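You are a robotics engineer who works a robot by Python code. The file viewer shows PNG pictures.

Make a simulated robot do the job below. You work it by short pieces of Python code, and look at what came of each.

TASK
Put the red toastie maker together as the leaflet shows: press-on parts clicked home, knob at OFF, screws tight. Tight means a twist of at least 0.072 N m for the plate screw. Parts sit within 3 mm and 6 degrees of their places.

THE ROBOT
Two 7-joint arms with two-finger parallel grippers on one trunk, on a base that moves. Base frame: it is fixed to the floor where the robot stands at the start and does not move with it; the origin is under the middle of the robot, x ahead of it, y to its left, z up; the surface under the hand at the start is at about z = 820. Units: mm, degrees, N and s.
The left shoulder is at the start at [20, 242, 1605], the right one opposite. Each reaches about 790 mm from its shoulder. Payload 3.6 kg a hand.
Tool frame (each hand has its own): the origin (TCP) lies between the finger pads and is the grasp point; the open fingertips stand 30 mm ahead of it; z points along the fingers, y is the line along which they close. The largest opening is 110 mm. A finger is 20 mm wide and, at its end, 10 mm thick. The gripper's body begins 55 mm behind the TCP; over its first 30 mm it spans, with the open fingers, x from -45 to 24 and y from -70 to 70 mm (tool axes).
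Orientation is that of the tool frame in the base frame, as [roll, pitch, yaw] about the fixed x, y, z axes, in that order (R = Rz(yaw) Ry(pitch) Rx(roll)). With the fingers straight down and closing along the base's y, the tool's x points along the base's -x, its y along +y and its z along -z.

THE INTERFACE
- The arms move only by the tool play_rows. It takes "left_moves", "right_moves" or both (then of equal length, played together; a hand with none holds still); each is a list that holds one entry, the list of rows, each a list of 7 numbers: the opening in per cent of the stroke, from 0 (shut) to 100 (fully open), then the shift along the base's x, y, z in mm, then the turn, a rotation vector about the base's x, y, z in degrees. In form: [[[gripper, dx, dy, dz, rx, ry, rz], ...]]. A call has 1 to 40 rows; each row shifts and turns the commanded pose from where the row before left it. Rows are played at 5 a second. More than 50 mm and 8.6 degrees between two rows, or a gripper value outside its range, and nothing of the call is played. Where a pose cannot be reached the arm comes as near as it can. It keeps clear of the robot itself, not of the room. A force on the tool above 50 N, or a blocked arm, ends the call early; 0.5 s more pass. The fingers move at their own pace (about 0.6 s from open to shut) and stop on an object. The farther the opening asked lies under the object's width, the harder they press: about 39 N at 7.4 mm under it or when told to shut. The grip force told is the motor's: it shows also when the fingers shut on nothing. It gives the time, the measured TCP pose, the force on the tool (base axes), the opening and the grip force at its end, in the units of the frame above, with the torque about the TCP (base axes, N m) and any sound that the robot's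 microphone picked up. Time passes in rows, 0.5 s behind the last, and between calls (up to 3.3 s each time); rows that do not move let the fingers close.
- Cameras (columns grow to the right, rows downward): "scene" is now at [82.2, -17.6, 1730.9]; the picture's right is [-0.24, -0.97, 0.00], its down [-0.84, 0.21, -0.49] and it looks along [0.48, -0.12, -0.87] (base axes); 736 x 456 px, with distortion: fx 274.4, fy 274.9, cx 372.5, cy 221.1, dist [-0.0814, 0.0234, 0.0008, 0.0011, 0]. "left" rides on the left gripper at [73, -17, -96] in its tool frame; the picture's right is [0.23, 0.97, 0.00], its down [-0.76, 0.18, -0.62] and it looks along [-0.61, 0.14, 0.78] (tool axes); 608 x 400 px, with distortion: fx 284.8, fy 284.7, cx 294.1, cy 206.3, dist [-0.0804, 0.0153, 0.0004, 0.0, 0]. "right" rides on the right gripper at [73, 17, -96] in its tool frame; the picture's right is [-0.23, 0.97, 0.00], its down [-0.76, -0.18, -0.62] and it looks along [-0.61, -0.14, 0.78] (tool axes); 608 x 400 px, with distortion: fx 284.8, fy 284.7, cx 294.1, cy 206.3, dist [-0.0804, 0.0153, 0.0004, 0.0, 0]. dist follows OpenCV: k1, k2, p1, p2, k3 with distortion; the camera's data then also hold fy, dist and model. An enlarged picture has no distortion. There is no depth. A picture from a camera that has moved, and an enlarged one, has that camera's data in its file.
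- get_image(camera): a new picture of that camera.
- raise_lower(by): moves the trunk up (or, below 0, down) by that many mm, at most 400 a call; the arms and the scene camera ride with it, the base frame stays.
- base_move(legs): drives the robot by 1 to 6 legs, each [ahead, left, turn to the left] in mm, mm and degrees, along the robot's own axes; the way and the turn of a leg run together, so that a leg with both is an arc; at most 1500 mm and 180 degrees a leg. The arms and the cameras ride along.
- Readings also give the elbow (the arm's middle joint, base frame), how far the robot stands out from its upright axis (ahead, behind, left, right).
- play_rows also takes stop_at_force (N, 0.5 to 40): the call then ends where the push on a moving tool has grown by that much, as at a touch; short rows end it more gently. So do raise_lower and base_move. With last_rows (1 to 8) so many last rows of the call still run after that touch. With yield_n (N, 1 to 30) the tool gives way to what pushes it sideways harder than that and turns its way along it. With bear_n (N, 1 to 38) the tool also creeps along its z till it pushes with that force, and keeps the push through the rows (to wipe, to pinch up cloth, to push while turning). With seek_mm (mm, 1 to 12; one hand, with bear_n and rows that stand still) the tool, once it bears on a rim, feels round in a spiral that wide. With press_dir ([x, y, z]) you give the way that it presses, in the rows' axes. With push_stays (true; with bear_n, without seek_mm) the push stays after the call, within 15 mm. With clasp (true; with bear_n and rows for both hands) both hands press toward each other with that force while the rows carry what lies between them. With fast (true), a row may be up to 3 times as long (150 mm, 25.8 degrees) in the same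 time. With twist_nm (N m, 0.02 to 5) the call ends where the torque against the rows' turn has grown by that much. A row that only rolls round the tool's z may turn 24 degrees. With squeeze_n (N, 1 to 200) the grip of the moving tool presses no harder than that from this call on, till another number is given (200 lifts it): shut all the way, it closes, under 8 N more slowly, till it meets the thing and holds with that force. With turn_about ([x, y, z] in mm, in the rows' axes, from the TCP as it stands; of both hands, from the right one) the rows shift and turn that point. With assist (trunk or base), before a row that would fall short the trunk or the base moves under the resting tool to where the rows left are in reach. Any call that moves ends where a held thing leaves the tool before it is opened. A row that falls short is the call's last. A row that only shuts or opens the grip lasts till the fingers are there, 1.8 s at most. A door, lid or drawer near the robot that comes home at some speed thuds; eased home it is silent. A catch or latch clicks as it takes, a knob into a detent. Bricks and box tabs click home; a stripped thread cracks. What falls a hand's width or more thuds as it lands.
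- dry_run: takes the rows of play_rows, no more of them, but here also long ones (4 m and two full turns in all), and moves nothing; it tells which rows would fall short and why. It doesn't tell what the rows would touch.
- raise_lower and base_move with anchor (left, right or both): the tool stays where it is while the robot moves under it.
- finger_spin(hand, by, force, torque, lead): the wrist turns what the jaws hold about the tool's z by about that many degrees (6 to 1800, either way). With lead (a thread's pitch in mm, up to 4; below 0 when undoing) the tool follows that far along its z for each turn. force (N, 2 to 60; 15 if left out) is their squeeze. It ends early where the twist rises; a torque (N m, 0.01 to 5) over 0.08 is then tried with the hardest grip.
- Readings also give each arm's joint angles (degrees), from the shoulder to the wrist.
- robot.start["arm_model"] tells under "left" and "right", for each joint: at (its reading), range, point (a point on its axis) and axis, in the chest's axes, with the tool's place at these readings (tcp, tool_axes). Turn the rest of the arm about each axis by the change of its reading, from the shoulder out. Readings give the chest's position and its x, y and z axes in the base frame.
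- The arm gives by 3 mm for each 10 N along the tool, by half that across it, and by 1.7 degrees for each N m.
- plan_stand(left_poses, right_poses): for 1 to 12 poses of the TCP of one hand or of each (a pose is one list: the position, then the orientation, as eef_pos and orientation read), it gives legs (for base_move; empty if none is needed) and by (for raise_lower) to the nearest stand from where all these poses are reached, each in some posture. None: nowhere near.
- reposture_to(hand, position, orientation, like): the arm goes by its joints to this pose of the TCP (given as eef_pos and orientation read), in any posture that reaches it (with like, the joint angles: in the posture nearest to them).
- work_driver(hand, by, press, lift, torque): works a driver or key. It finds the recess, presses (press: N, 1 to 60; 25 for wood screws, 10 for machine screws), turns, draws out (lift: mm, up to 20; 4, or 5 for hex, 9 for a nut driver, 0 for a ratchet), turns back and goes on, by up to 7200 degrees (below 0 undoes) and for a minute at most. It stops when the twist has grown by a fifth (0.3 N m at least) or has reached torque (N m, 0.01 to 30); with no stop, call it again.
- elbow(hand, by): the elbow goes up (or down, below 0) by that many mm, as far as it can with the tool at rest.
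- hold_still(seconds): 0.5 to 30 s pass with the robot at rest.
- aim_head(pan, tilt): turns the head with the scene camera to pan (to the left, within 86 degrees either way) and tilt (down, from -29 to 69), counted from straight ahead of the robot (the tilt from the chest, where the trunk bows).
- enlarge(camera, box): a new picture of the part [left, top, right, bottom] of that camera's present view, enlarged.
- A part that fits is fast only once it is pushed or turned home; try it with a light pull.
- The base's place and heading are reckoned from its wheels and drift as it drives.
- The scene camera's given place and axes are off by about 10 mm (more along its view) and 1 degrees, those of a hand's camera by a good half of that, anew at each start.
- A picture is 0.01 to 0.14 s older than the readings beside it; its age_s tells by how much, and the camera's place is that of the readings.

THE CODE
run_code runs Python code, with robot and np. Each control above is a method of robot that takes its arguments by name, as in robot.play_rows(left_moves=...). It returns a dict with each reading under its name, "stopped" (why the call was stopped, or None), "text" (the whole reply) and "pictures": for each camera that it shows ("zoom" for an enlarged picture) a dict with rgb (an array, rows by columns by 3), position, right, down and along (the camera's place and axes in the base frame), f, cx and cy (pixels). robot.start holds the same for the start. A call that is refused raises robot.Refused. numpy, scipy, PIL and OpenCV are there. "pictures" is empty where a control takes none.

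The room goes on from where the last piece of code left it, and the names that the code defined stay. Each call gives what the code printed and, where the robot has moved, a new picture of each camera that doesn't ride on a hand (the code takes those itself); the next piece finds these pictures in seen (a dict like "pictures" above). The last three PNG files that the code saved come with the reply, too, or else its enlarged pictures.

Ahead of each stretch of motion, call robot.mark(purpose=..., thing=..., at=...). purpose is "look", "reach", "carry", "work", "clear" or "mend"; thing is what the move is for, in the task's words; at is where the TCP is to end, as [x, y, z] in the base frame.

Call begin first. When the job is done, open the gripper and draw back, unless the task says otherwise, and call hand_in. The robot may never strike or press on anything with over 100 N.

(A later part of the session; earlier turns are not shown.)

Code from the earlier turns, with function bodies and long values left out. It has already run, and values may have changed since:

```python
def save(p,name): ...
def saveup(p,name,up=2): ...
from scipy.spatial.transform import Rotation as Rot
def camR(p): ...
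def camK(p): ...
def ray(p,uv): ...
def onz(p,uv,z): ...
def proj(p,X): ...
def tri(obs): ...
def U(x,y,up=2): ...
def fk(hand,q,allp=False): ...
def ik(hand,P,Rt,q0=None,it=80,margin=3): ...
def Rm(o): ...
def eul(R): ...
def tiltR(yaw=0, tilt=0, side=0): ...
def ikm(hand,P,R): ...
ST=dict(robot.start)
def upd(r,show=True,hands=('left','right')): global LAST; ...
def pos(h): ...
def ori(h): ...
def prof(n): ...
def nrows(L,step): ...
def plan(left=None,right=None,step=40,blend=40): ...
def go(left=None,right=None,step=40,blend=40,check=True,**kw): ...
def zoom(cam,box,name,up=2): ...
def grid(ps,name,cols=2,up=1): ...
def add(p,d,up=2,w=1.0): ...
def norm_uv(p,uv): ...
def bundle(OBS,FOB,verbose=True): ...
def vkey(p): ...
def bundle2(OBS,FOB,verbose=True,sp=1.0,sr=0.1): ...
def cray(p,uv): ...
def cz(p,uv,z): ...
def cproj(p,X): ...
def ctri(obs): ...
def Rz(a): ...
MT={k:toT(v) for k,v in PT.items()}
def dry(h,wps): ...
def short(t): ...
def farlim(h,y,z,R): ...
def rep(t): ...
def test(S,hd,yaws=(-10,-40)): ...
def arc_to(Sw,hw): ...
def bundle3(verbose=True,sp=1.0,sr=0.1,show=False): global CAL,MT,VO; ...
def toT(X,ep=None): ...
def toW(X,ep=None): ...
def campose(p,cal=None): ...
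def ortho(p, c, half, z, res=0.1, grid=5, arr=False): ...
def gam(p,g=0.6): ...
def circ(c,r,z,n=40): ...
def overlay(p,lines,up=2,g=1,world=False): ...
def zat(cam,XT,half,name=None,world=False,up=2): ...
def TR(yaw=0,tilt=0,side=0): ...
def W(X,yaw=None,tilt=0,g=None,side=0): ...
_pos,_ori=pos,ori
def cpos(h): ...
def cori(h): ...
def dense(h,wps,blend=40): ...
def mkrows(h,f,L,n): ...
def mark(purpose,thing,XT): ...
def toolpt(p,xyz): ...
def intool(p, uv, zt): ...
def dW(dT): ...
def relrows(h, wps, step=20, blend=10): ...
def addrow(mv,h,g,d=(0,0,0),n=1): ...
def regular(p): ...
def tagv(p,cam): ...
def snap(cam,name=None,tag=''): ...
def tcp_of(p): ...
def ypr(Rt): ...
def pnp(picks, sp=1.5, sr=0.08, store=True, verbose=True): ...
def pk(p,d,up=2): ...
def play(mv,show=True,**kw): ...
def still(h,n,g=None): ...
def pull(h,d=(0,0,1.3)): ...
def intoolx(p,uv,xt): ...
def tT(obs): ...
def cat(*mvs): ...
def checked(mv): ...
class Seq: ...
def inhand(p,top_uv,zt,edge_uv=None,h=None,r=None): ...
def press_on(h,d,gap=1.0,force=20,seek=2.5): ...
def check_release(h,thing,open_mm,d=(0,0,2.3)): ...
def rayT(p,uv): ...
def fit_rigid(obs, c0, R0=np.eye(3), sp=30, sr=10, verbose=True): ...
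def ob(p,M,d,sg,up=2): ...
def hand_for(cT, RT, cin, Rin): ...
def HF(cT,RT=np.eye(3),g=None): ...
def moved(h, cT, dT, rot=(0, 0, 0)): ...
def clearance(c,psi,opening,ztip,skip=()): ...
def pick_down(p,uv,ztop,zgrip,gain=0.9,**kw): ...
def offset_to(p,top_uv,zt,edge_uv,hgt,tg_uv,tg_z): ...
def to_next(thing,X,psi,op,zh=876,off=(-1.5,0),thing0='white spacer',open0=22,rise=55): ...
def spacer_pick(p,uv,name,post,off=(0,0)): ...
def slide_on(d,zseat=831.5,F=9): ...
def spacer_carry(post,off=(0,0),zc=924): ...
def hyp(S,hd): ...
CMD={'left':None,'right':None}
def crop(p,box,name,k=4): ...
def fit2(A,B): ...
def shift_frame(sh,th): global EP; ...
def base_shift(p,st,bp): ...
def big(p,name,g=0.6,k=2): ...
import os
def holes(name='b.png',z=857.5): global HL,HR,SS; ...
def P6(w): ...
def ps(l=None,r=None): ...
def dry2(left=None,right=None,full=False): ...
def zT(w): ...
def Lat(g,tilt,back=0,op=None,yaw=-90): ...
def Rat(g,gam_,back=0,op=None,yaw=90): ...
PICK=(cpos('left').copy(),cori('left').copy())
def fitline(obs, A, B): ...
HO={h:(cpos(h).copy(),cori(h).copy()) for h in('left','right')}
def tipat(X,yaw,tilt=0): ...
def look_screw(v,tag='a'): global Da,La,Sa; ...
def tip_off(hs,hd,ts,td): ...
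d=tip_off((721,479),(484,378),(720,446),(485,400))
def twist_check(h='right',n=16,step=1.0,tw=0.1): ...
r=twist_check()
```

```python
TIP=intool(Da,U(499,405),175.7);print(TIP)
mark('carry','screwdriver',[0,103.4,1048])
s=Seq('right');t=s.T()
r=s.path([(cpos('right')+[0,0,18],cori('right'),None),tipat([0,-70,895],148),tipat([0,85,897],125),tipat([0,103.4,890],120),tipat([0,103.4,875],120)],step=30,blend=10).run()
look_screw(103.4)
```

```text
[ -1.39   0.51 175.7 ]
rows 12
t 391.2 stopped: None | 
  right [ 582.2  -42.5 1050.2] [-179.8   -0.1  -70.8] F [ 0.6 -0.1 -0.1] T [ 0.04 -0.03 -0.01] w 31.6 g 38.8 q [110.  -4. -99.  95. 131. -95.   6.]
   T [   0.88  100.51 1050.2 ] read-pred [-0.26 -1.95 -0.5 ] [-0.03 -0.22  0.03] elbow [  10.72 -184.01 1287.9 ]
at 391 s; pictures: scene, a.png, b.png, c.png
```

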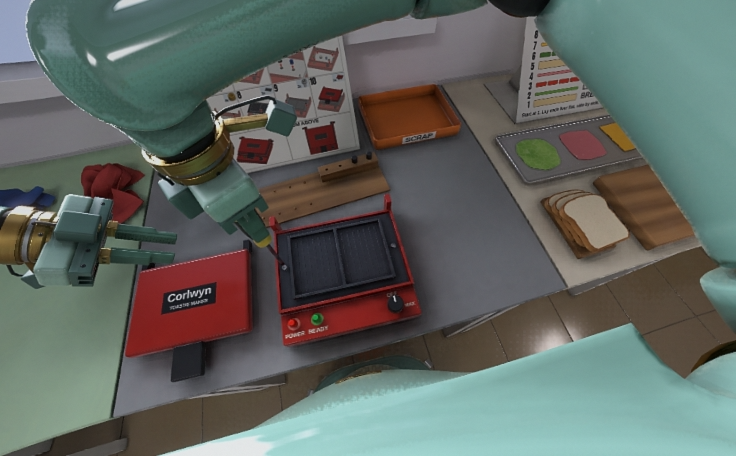

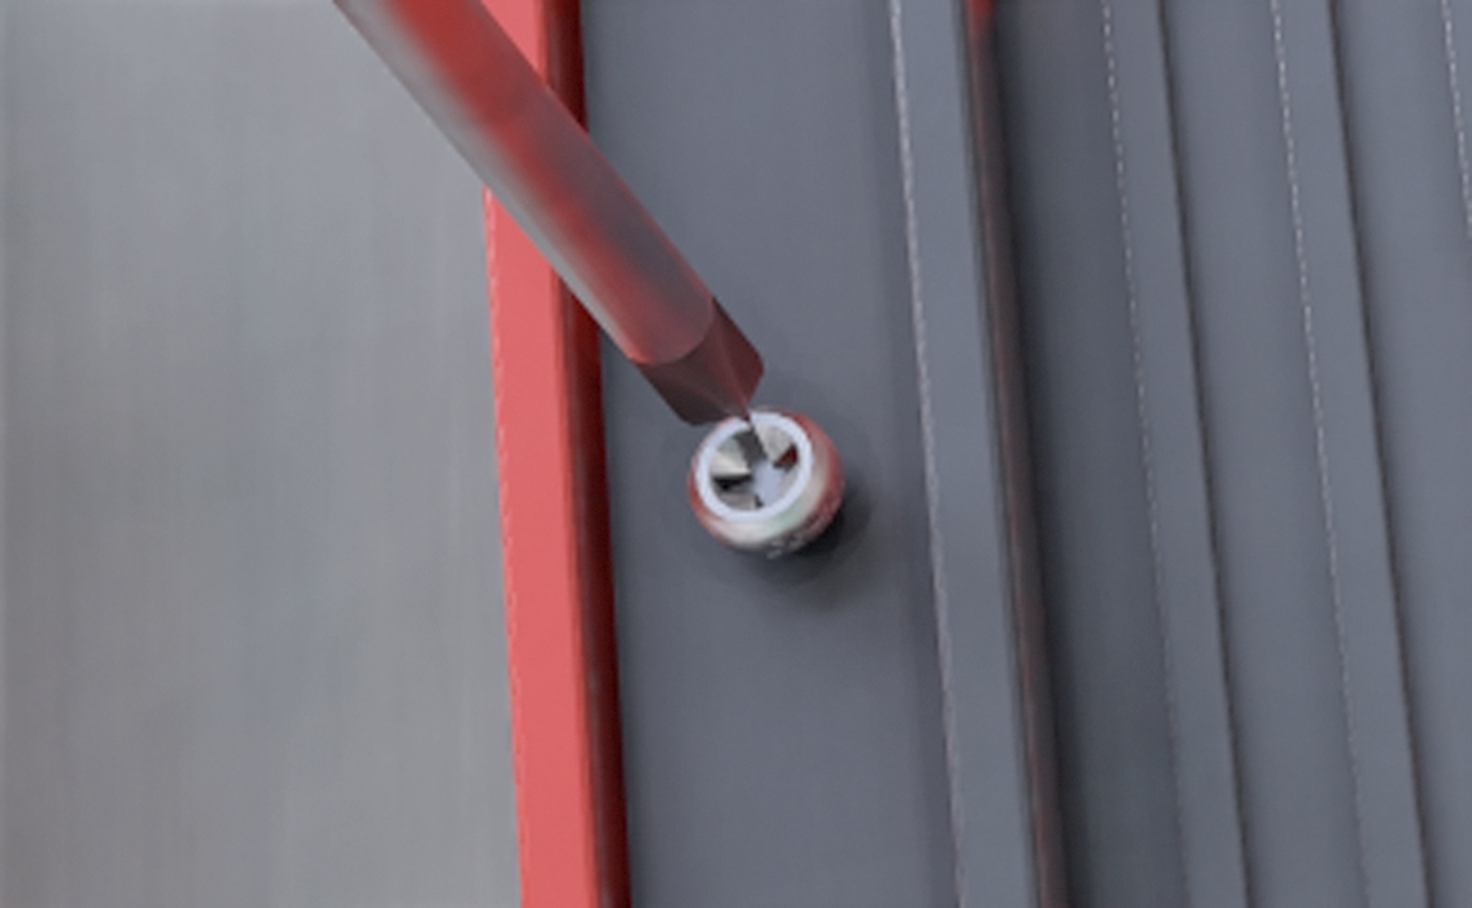

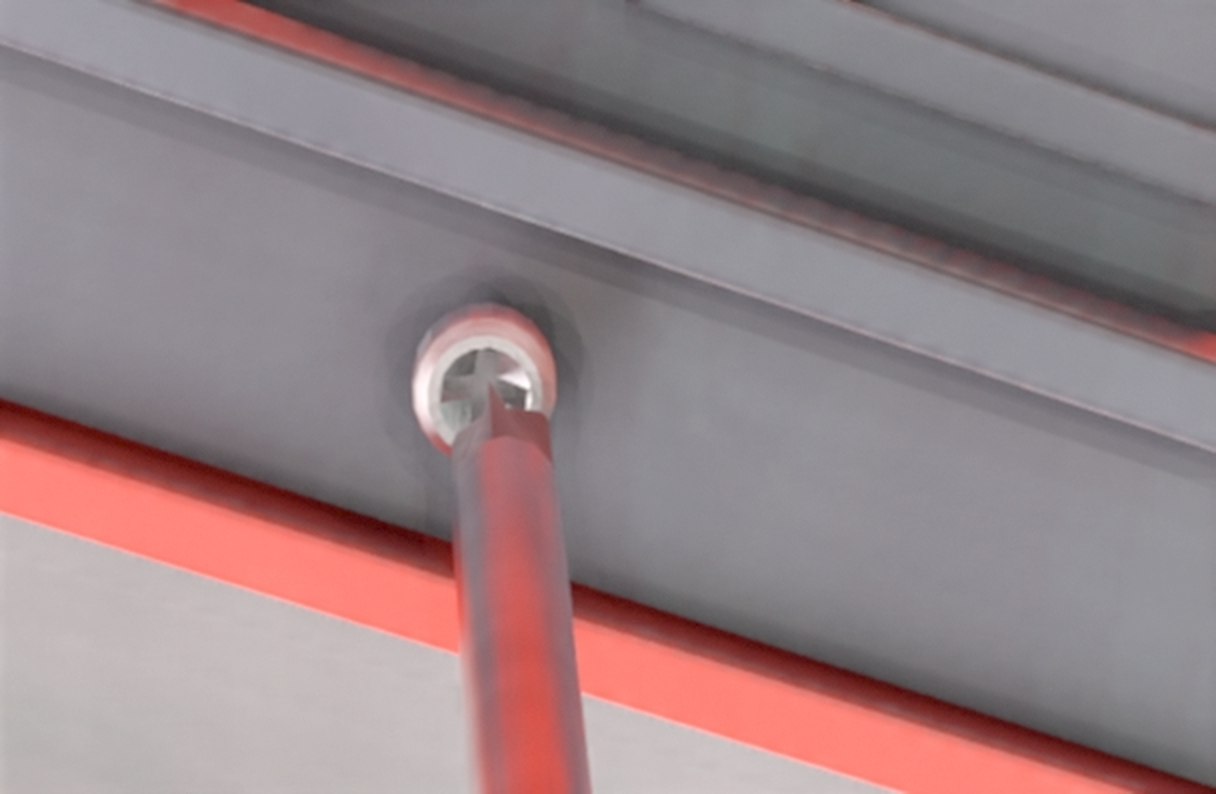

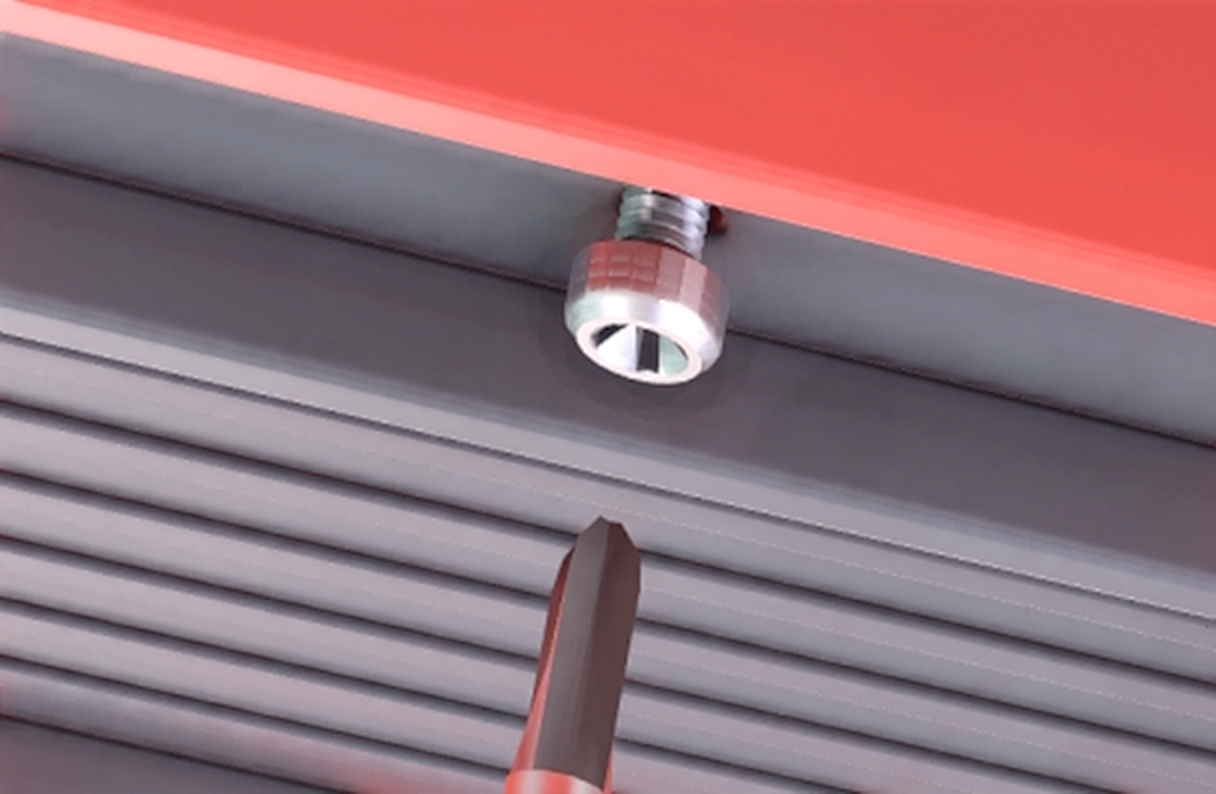

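```python
d=tip_off((753,466),(484,388),(728,402),(498,408))
print(tT([(La,U(638,352)),(Da,U(484,388))])[0]-tT([(La,U(609,519)),(Da,U(498,408))])[0])
assert np.linalg.norm(d[:2])<2
s=Seq('right');t=s.T();s.path([W(t+[d[0]*0.8,d[1]*0.8,d[2]+5])],step=5,blend=0).run(show=False)
mark('work','plate screw',toT(cpos('right'))-[0,0,12])
r=robot.work_driver(hand='right',by=3600,press=10,lift=4,torque=0.12)
upd(r,True,('right',));CMD['right']=None
look_screw(103.4)
```

```text
head [  0.59 103.53 866.03] [0.25 0.08] tip [  0.52 101.75 876.69] [0.49 0.15] head-tip [  0.07   1.77 -10.66]
tcp [   0.72  100.68 1050.55] [120.08   0.24   0.08] tip in tool [ -1.17   0.4  173.86] cmd [   1.13  102.45 1050.7 ]
[ 0.12  1.49 -9.25]
rows 2
t 449.1 stopped: None | turned: 968.0
  right [ 581.7  -39.8 1040.7] [179.8  -0.4 130.6] F [ 0.4  0.4 -0.6] T [ 0.01  0.04 -0.01] w 31.6 g 38.5 q [ 130.  -12. -119.   95.  145.  -66.  144.]
at 449 s; pictures: scene, a.png, b.png, c.png
```

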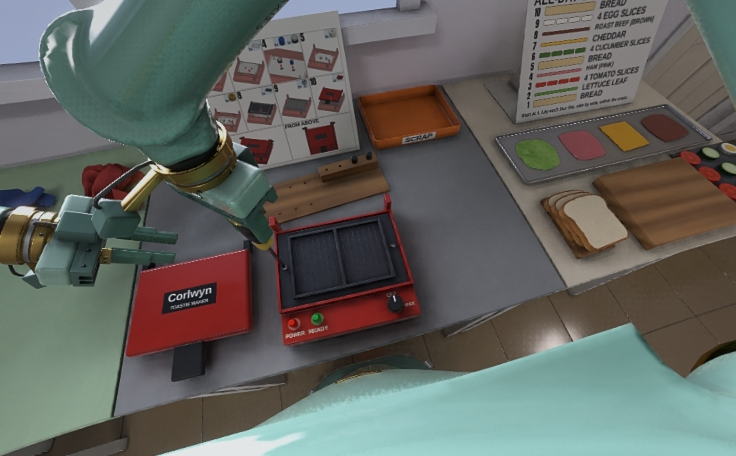

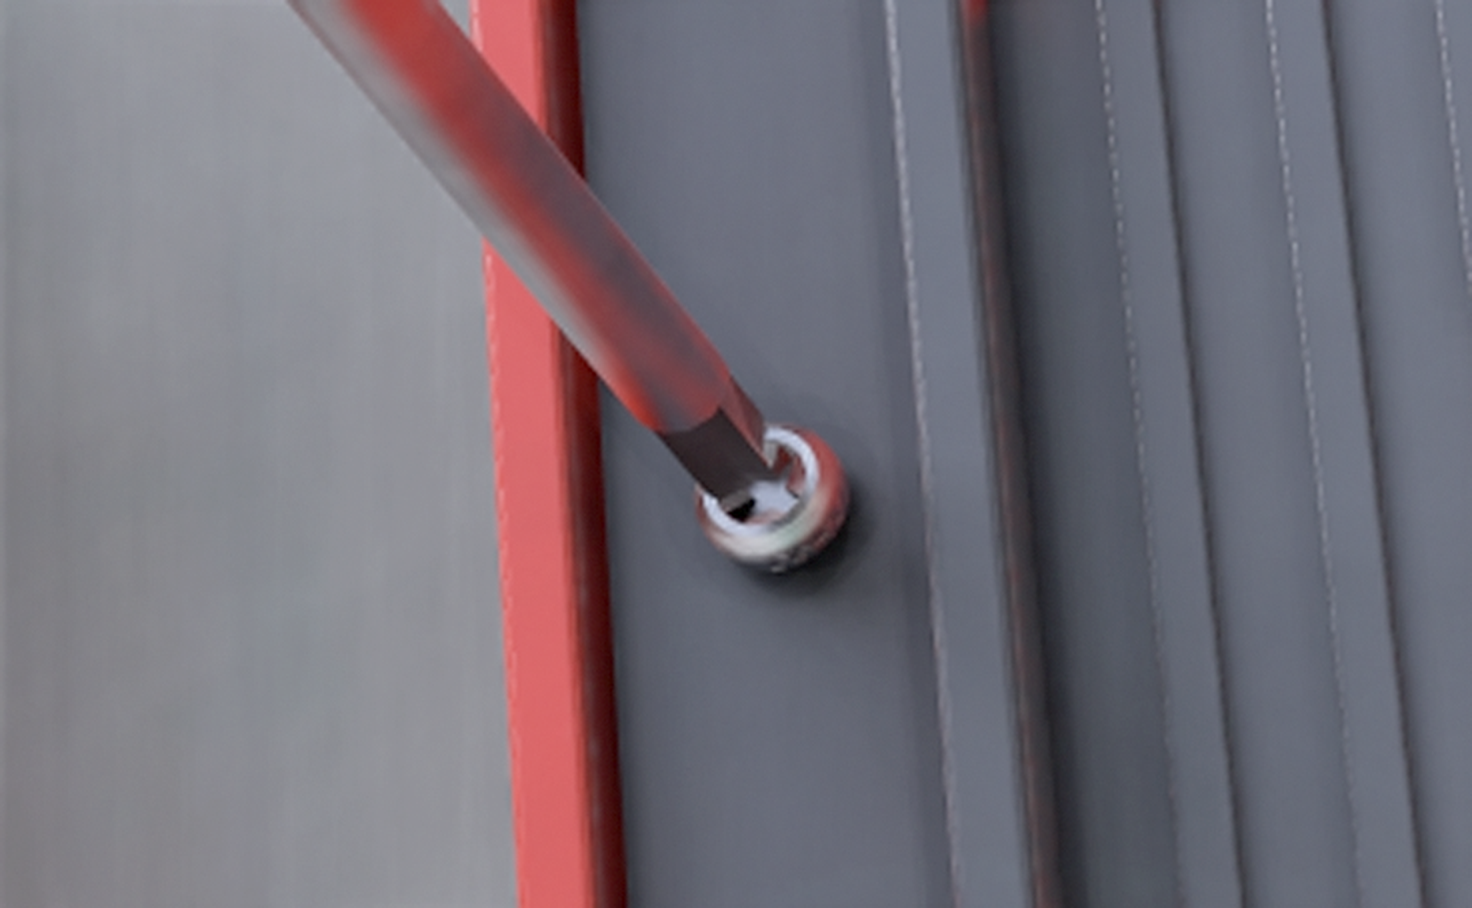

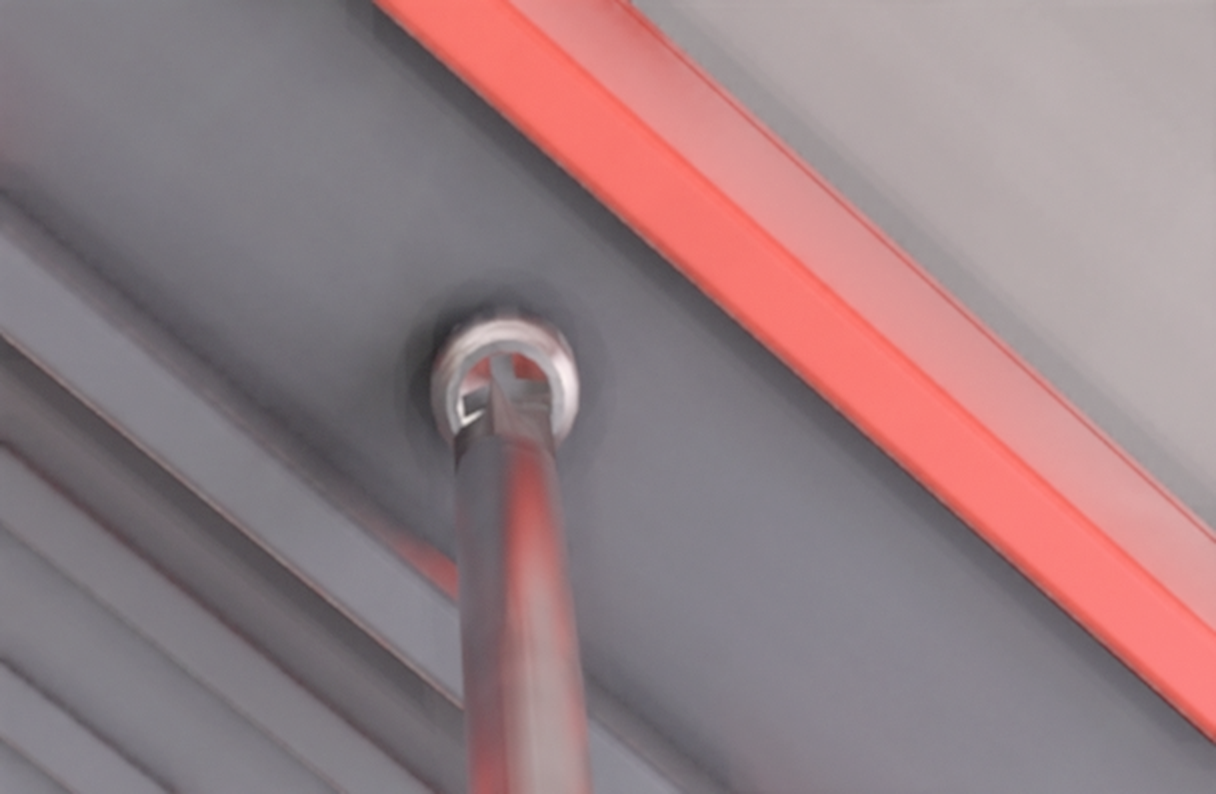

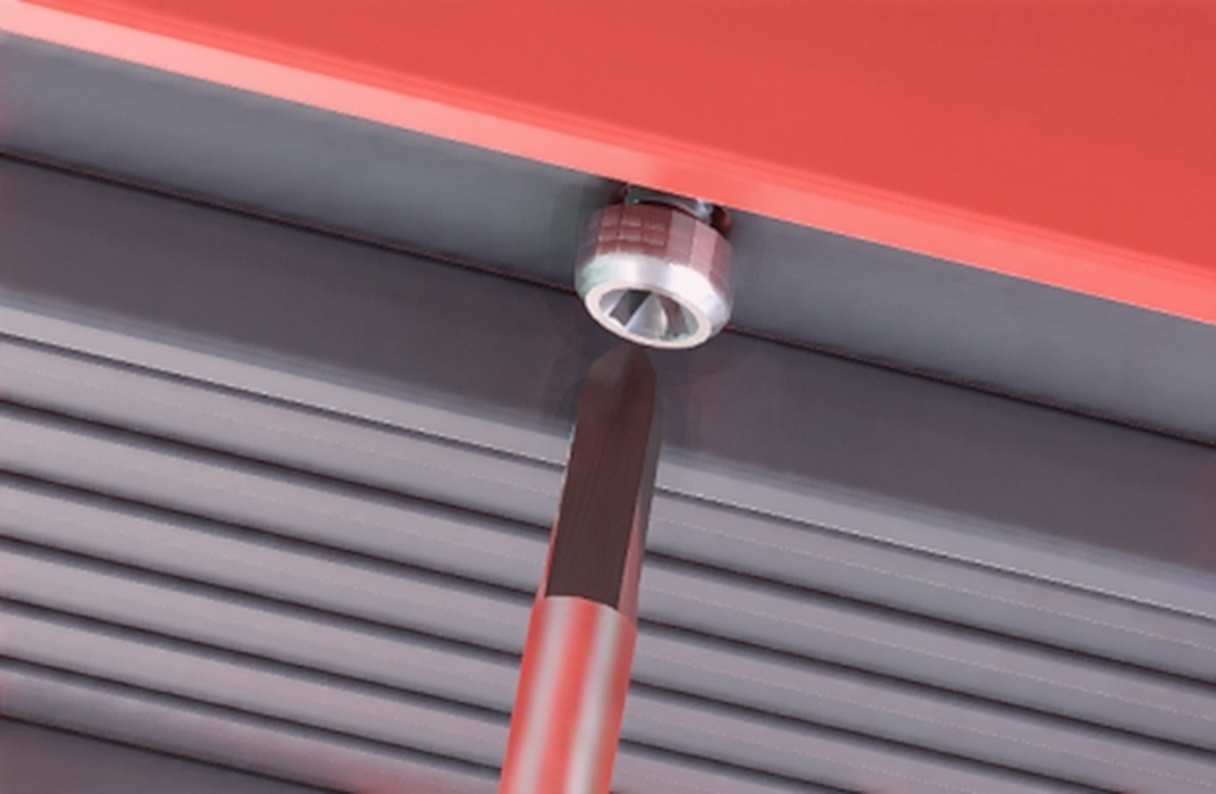

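```python
r=robot.work_driver(hand='right',by=3600,press=10,lift=4,torque=0.12)
upd(r,True,('right',));CMD['right']=None
look_screw(103.4)
```

```text
t 492.0 stopped: the twist has grown | turned: 874.0 / stopped: the twist has grown
  right [ 582.3  -39.3 1035.4] [-179.8   -0.8  -24.2] F [-0.5  0.4  0. ] T [-0.02  0.02  0.03] w 31.5 g 39.5 q [  95.   -4.  -88.   95.  124. -112.  -30.]
at 492 s; pictures: scene, a.png, b.png, c.png
```

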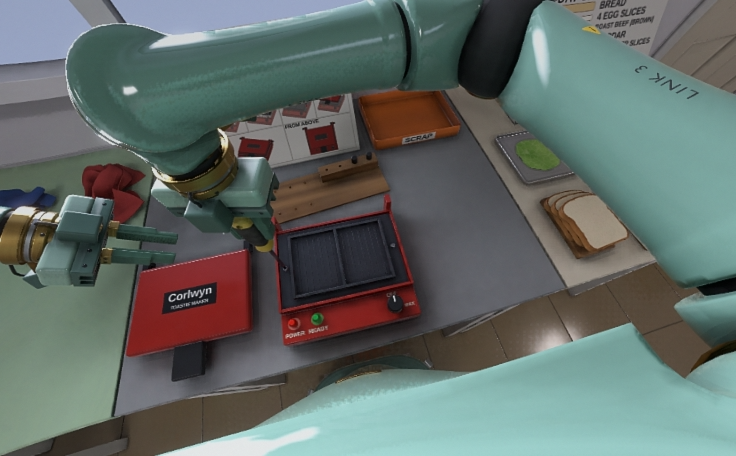

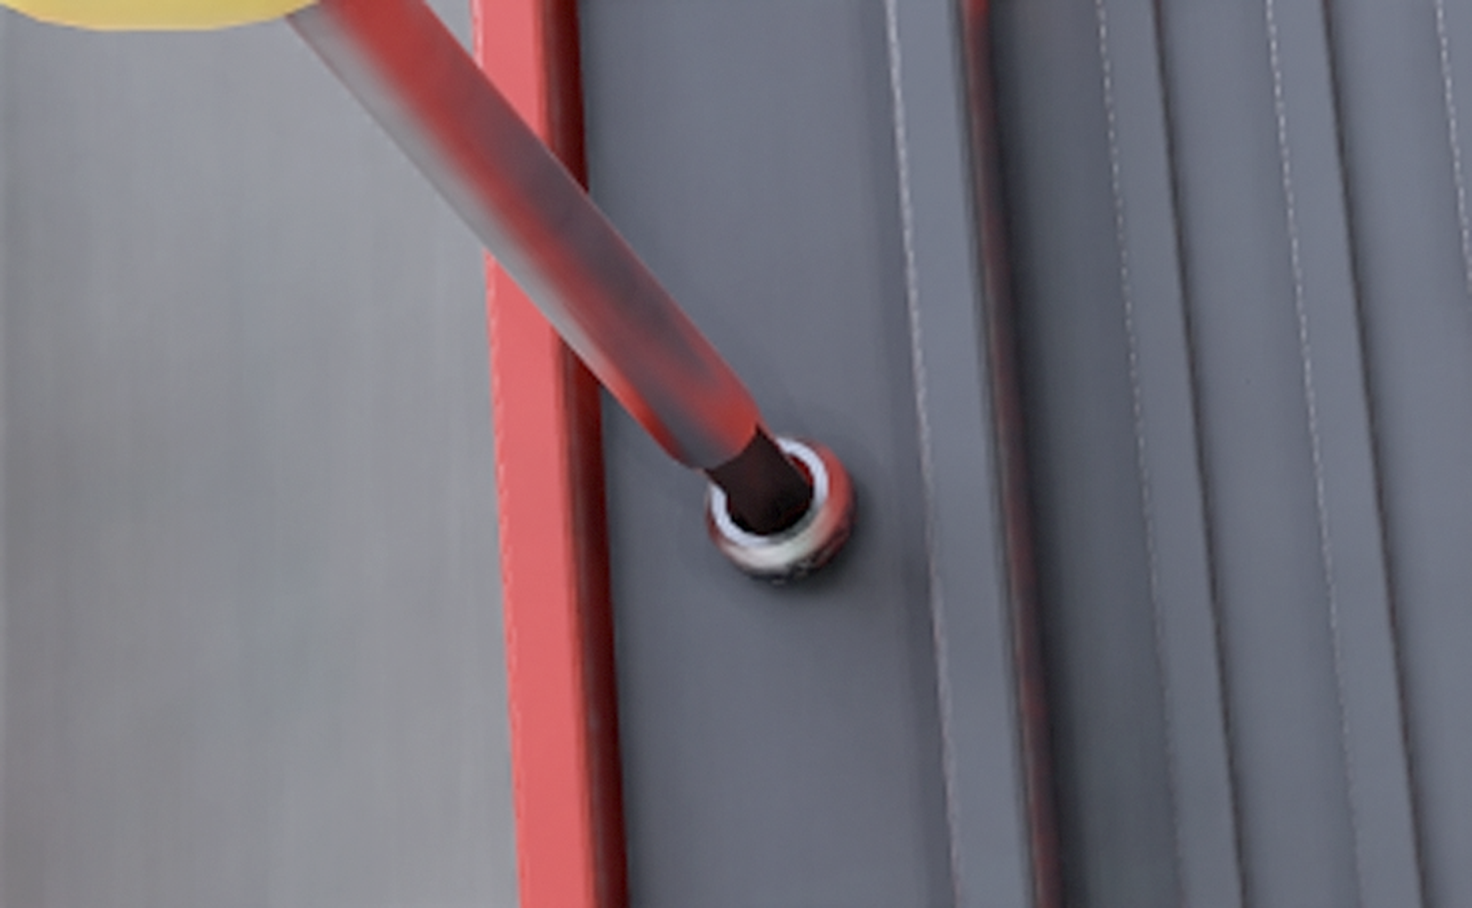

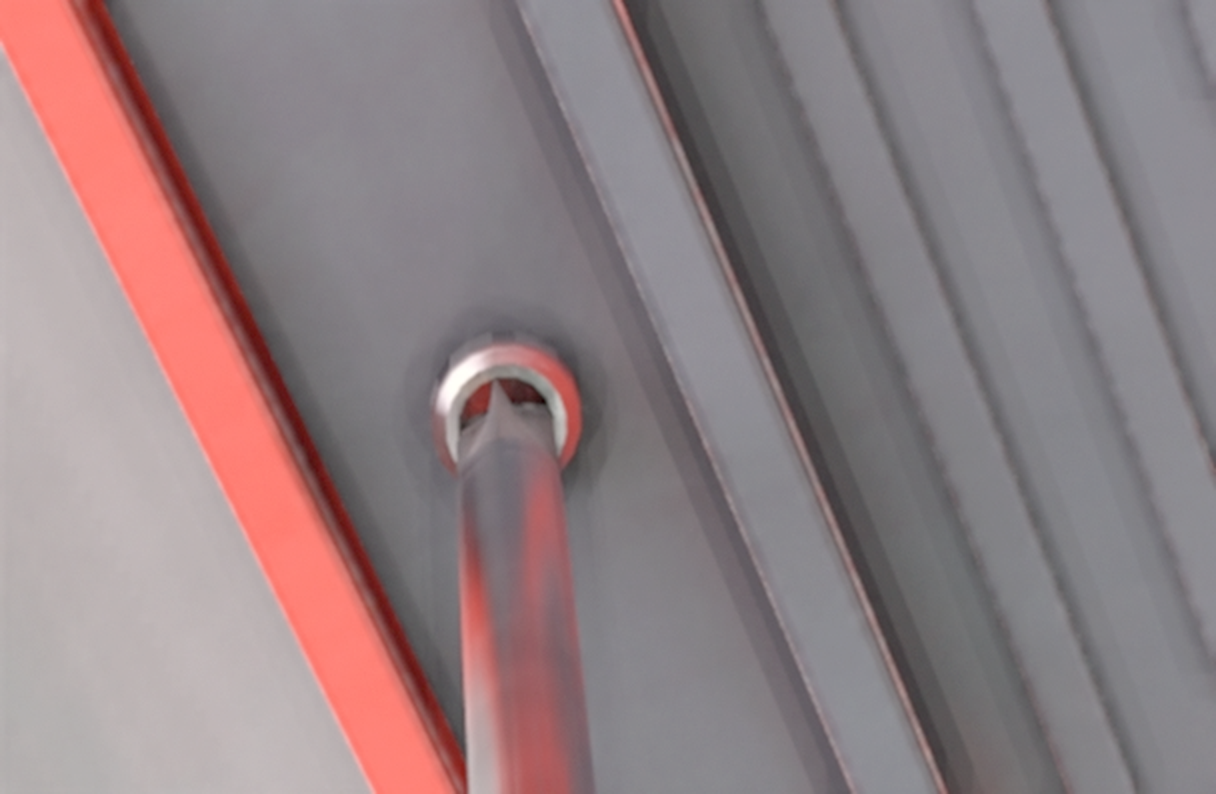

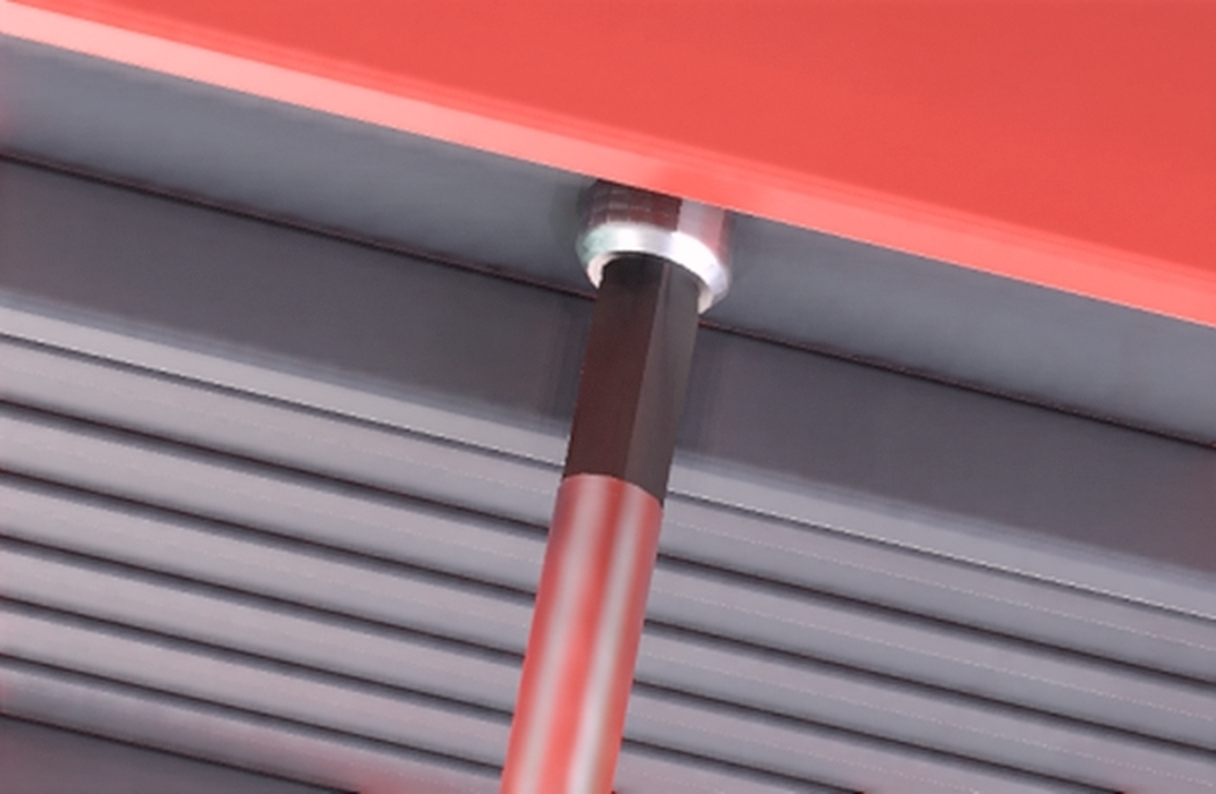

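```python
mark('carry','screwdriver',toT(HO['right'][0]))
pL,RL=HO['left']
Rr=[(cpos('right')+[0,0,22],cori('right'),None),tipat([8,70,905],145,6),tipat([22,10,912],108,28),(HO['right'][0],HO['right'][1],None)]
L=[W([26,200,992],-90,57),W([28,90,997],-90,69),(pL-RL[:,2]*42,RL,None)]
mv=plan(L,Rr,30,20);print(len(mv['left_moves'][0]),robot.dry_run(**mv)['text'])
r=go(left=L,right=Rr,step=30,blend=20)
mark('reach','screwdriver',toT(pL))
D10=zoom('left',[170,20,430,230],'a.png');S54=zat('scene',[27,-60,975],90,'b.png')
SR=zat('scene',[0,-103,862],18,'c.png');big(SR,'c.png',0.7,1)
```

```text
20 every row is in reach
t 496.5 stopped: None | 
  left [ 590.4 -150.5  992.9] [179.2  74.5  78.3] F [ 0.4 -0.6  0.3] T [ 0.01 -0.01 -0.01] w 21.8 g 0.1 q [ 35.  34. -49. 114. 109. -53. -38.]
  right [ 565.9 -271.6 1042.3] [ 179.5   39.6 -101.1] F [-1.2  0.2 -0.9] T [-0.05  0.01 -0.01] w 31.5 g 39.0 q [ 75.  60. -72. 127. 119. -70. -10.]
   T [ 29.23  -4.03 992.9 ] read-pred [-0.77  3.34  0.53] [-0.04 -0.21 -0.1 ] elbow [-152.18  398.66  992.6 ]
   T [  27.92 -127.57 1042.3 ] read-pred [ 0.02 -0.26 -2.09] [-0.32  0.45  0.05] elbow [-118.16 -493.75 1164.5 ]
at 496 s; pictures: scene, a.png, b.png, c.png
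```

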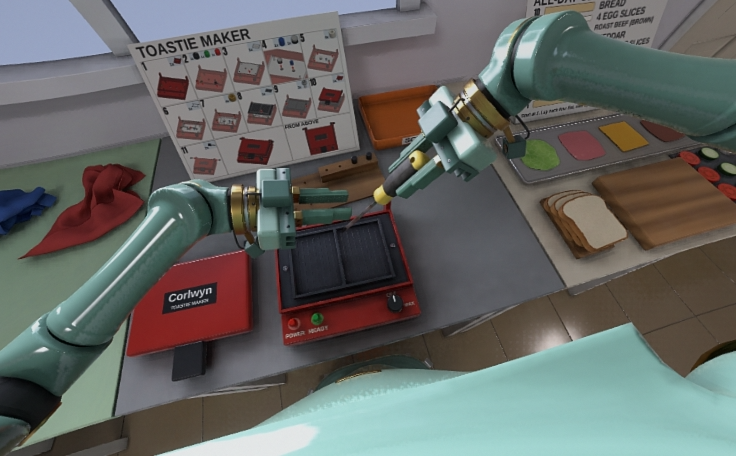

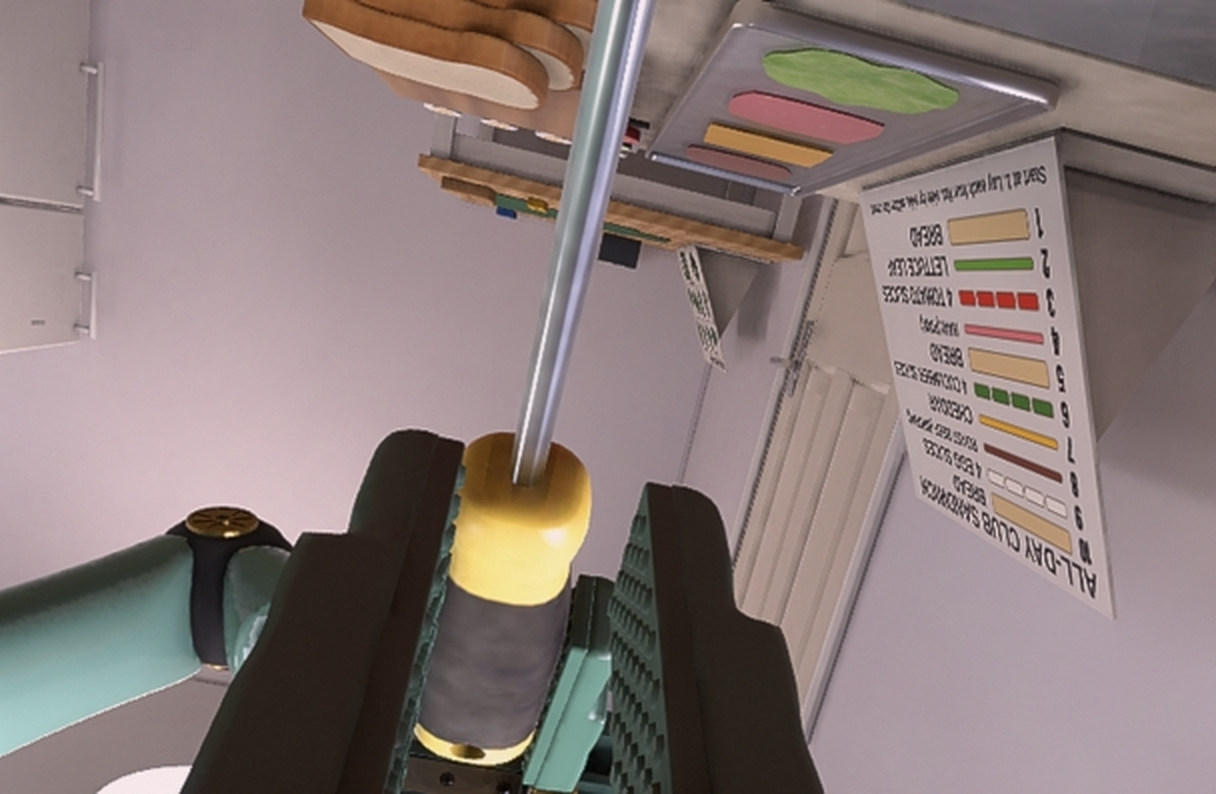

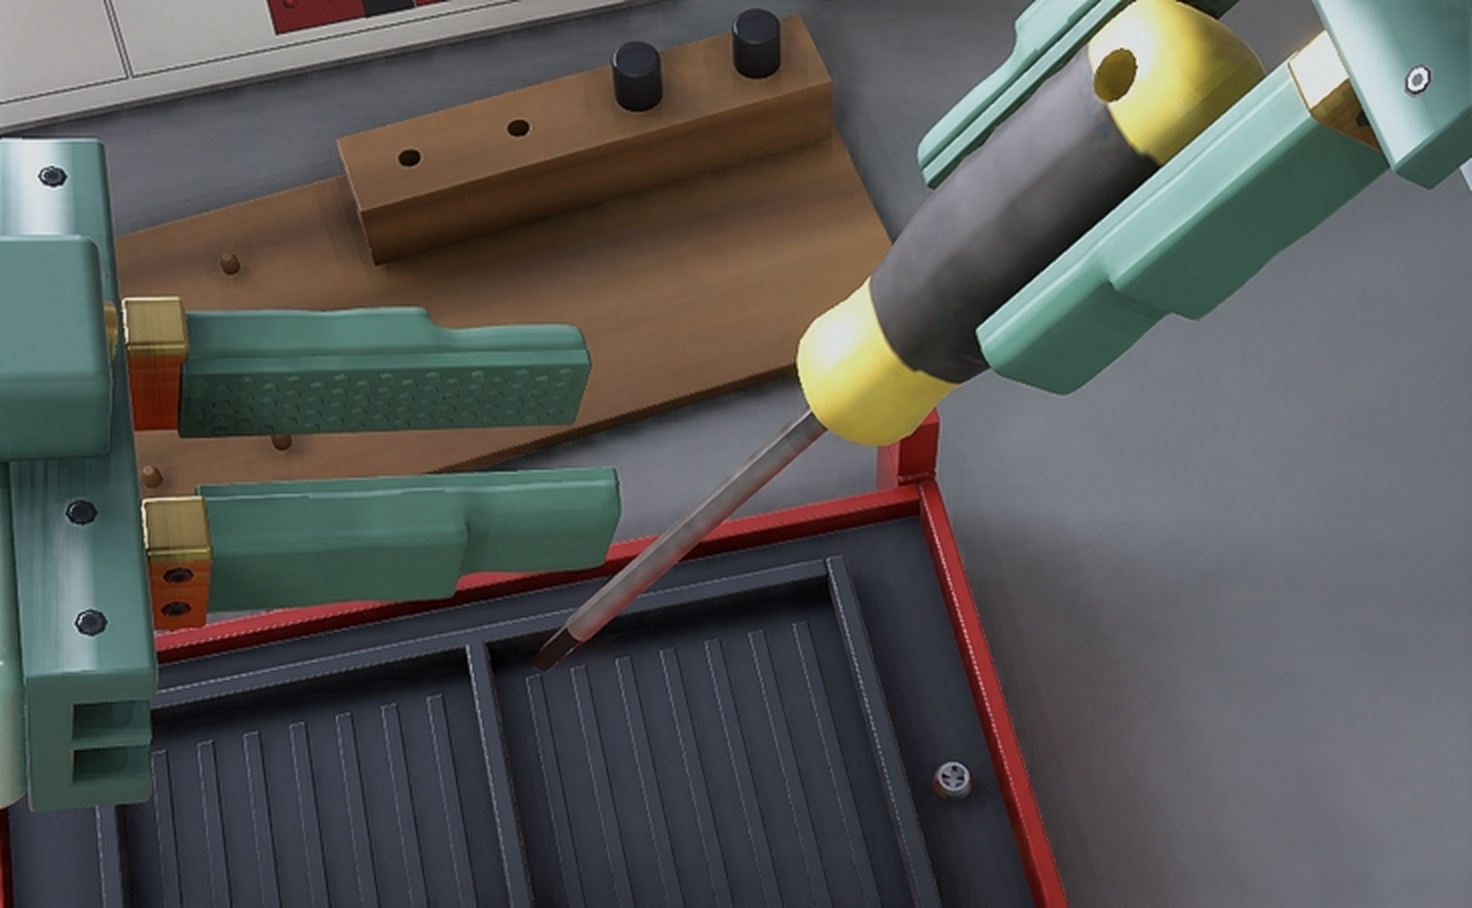

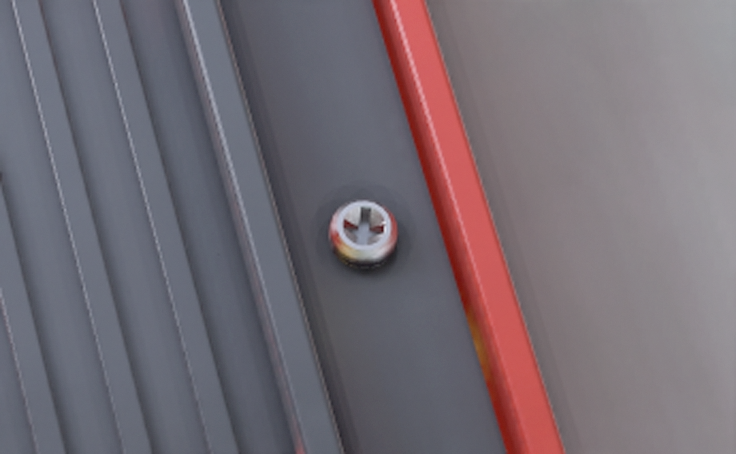

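```python
j=intool(D10,U(526,480),74);k=intool(D10,U(628,0),42);print(j,k)
Rw=cori('left');tg=cpos('left')+Rw@np.array([0,0.8*j[1],42])
Seq('left').path([(tg,Rw,18/1.1)],step=14,blend=0).run()
D11=zoom('left',[170,20,430,230],'a.png')
```

```text
[-15.06  -1.76  74.  ] [58.46 -2.8  42.  ]
rows 5
t 497.9 stopped: None | 
  left [ 581.3 -191.   982.8] [179.3  74.4  78.3] F [-0.8  0.  -0.5] T [0.   0.01 0.  ] w 19.1 g 0.0 q [ 36.  28. -52. 111. 102. -51. -35.]
   T [ 27.9  -45.52 982.8 ] read-pred [-0.69  2.32  1.65] [ 0.06 -0.2  -0.19] elbow [-137.57  367.55  985.2 ]
at 498 s; pictures: scene, a.png
```

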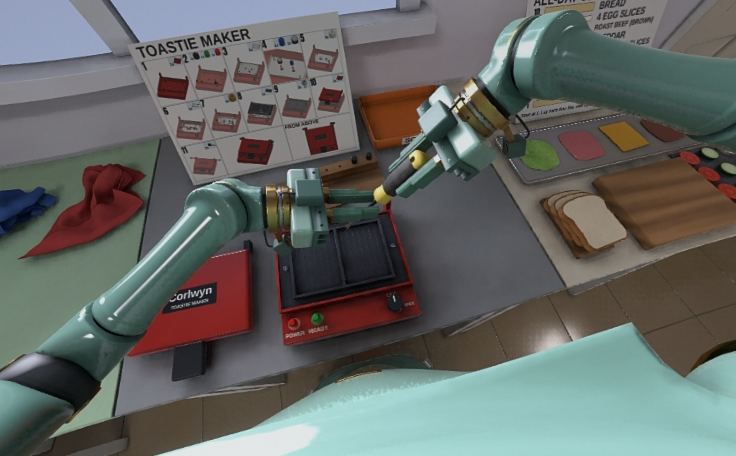

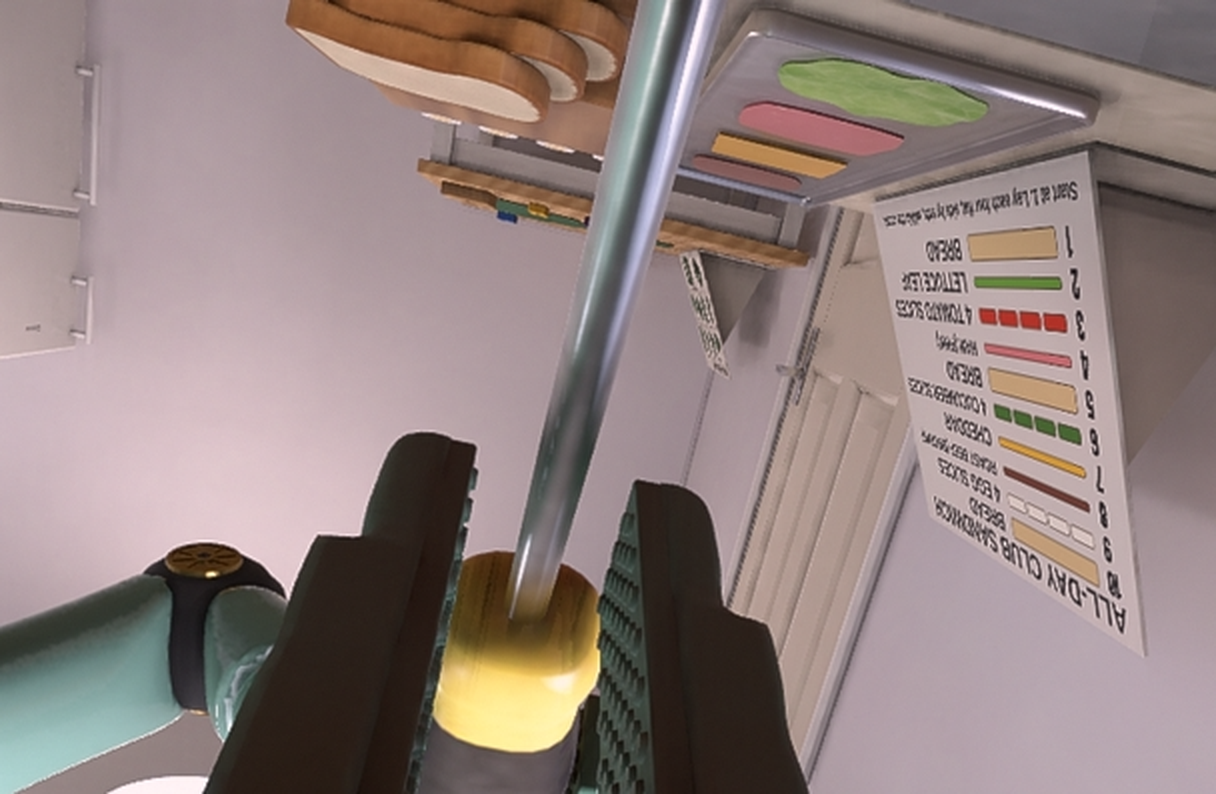

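```python
Seq('left').grip(0).run(check=False)
mark('clear','screwdriver',toT(cpos('right')-cori('right')[:,2]*85))
Seq('right').grip(50).run(check=False)
def pin_pick(X,be,back=0,op=None,yaw=7,gz=861.5):
    R=TR(yaw,be);return (toW([X[0],X[1],gz])-R@np.array([3,0,24.+back]),R,None if op is None else op/1.1)
def pin_ins(sg,be,out=0,up=0,op=None):
    R=TR(90*sg,-(90-be));return (toW([91,sg*(131+out),878+up])-R@np.array([3,0,24.]),R,None if op is None else op/1.1)
def mid(a,b,f=0.5,dz=0,dv=0):
    return (a[0]*(1-f)+b[0]*f+dW([0,dv,dz]),Rot.from_rotvec(Rot.from_matrix(b[1]@a[1].T).as_rotvec()*f).as_matrix()@a[1],None)
print(MT['p1'],MT['p2'])
pre=(cpos('right')-cori('right')[:,2]*85,cori('right'),None)
for be in(15,25,35,45):
    a=pin_pick(MT['p2'],be);a2=(a[0]+[0,0,50],a[1]);b=pin_ins(-1,be,40)
    print('R',be,dry2([W([25,265,985],-90,50)],[pre,pre,pin_pick(MT['p2'],be,60),a,a2,mid(a2,b,0.5,30,-30),b,pin_ins(-1,be,-5)]))
```

```text
rows 1
t 498.6 stopped: None | 
  left [ 581.4 -191.1  982.8] [-179.8   74.6   79.3] F [-0.1 -0.3  0.7] T [0.02 0.05 0.11] w 4.8 g 39.1 q [ 36.  28. -52. 111. 102. -51. -34.]
   T [ 28.02 -45.6  982.8 ] read-pred [-0.57  2.24  1.65] [-0.09  0.07 -0.06] elbow [-137.57  367.55  985.2 ]
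rows 1
t 499.2 stopped: None | 
  right [ 565.7 -271.4 1042.3] [ 179.6   39.6 -101.1] F [ 0.  -0.5 -0.7] T [-0.02  0.    0.01] w 50.6 g 0.1 q [ 75.  60. -72. 127. 118. -70. -10.]
   T [  27.69 -127.41 1042.3 ] read-pred [-0.21 -0.1  -2.09] [-0.33  0.38 -0.01] elbow [-121.5  -498.67 1168.  ]
[234.43 -71.86 864.6 ] [ 239.12 -107.91  864.88]
R 15 every row is in reach
R 25 every row is in reach
R 35 every row is in reach
R 45 every row is in reach
at 499 s; pictures: scene
```

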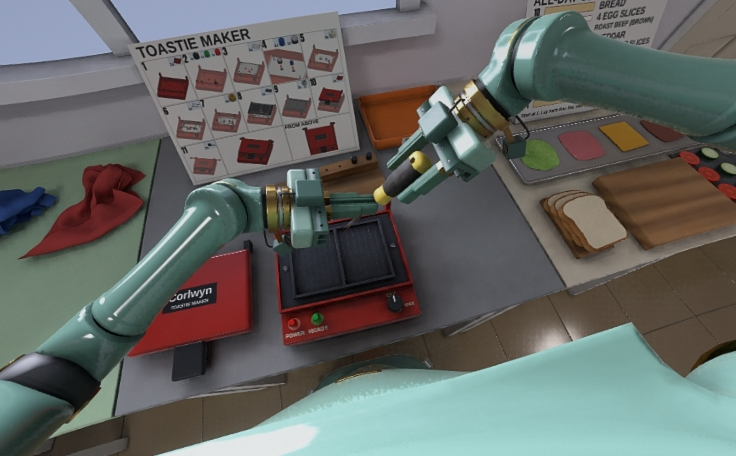

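```python
Seq('right').path([pre],step=30,blend=0).run(show=False)
BE=22
mark('carry','screwdriver',toT(PICK[0]))
tP=toT(PICK[0]);print(tP)
L=[W([-10,-110,975],-90,64),W([-85,-205,935],-89,40),W(tP+[1,2,30],-88.7,28),W(tP+[1,0,9],-88.7,28)]
Rr=[W([120,-185,1060],55,30,40),W([175,-130,975],12,BE,25),pin_pick(MT['p2'],BE,30,22)]
mv=plan(L,Rr,26,25);print(len(mv['left_moves'][0]),robot.dry_run(**mv)['text'])
r=go(left=L,right=Rr,step=26,blend=25)
D12=zoom('left',[170,20,430,230],'a.png');Q1=zoom('right',[205,50,425,230],'b.png')
```

```text
rows 5
[-111.83 -240.04  851.2 ]
24 every row is in reach
t 506.0 stopped: None | 
  left [ 407.1 -354.3  862. ] [179.8  28.   80.4] F [-0.5  0.3 -0.5] T [ 0.06 -0.02  0.02] w 4.8 g 38.9 q [ 44. -15. -86.  88.  60. -89.  31.]
  right [ 758.6 -291.3  912. ] [-179.9   21.7  176.2] F [ 0.   0.2 -0.1] T [ 0.   -0.02 -0.01] w 22.0 g 0.0 q [ 79.  27. -89.  86.  80. -83.  82.]
   T [-112.51 -238.64  862.  ] read-pred [-1.67  1.4   1.8 ] [-0.03 -0.17  0.03] elbow [-115.83  138.96  988.9 ]
   T [ 220.89 -110.71  912.  ] read-pred [-0.91 -0.67 -0.69] [-0.07  0.31 -0.01] elbow [ -13.57 -354.51 1136.6 ]
at 506 s; pictures: scene, a.png, b.png
```

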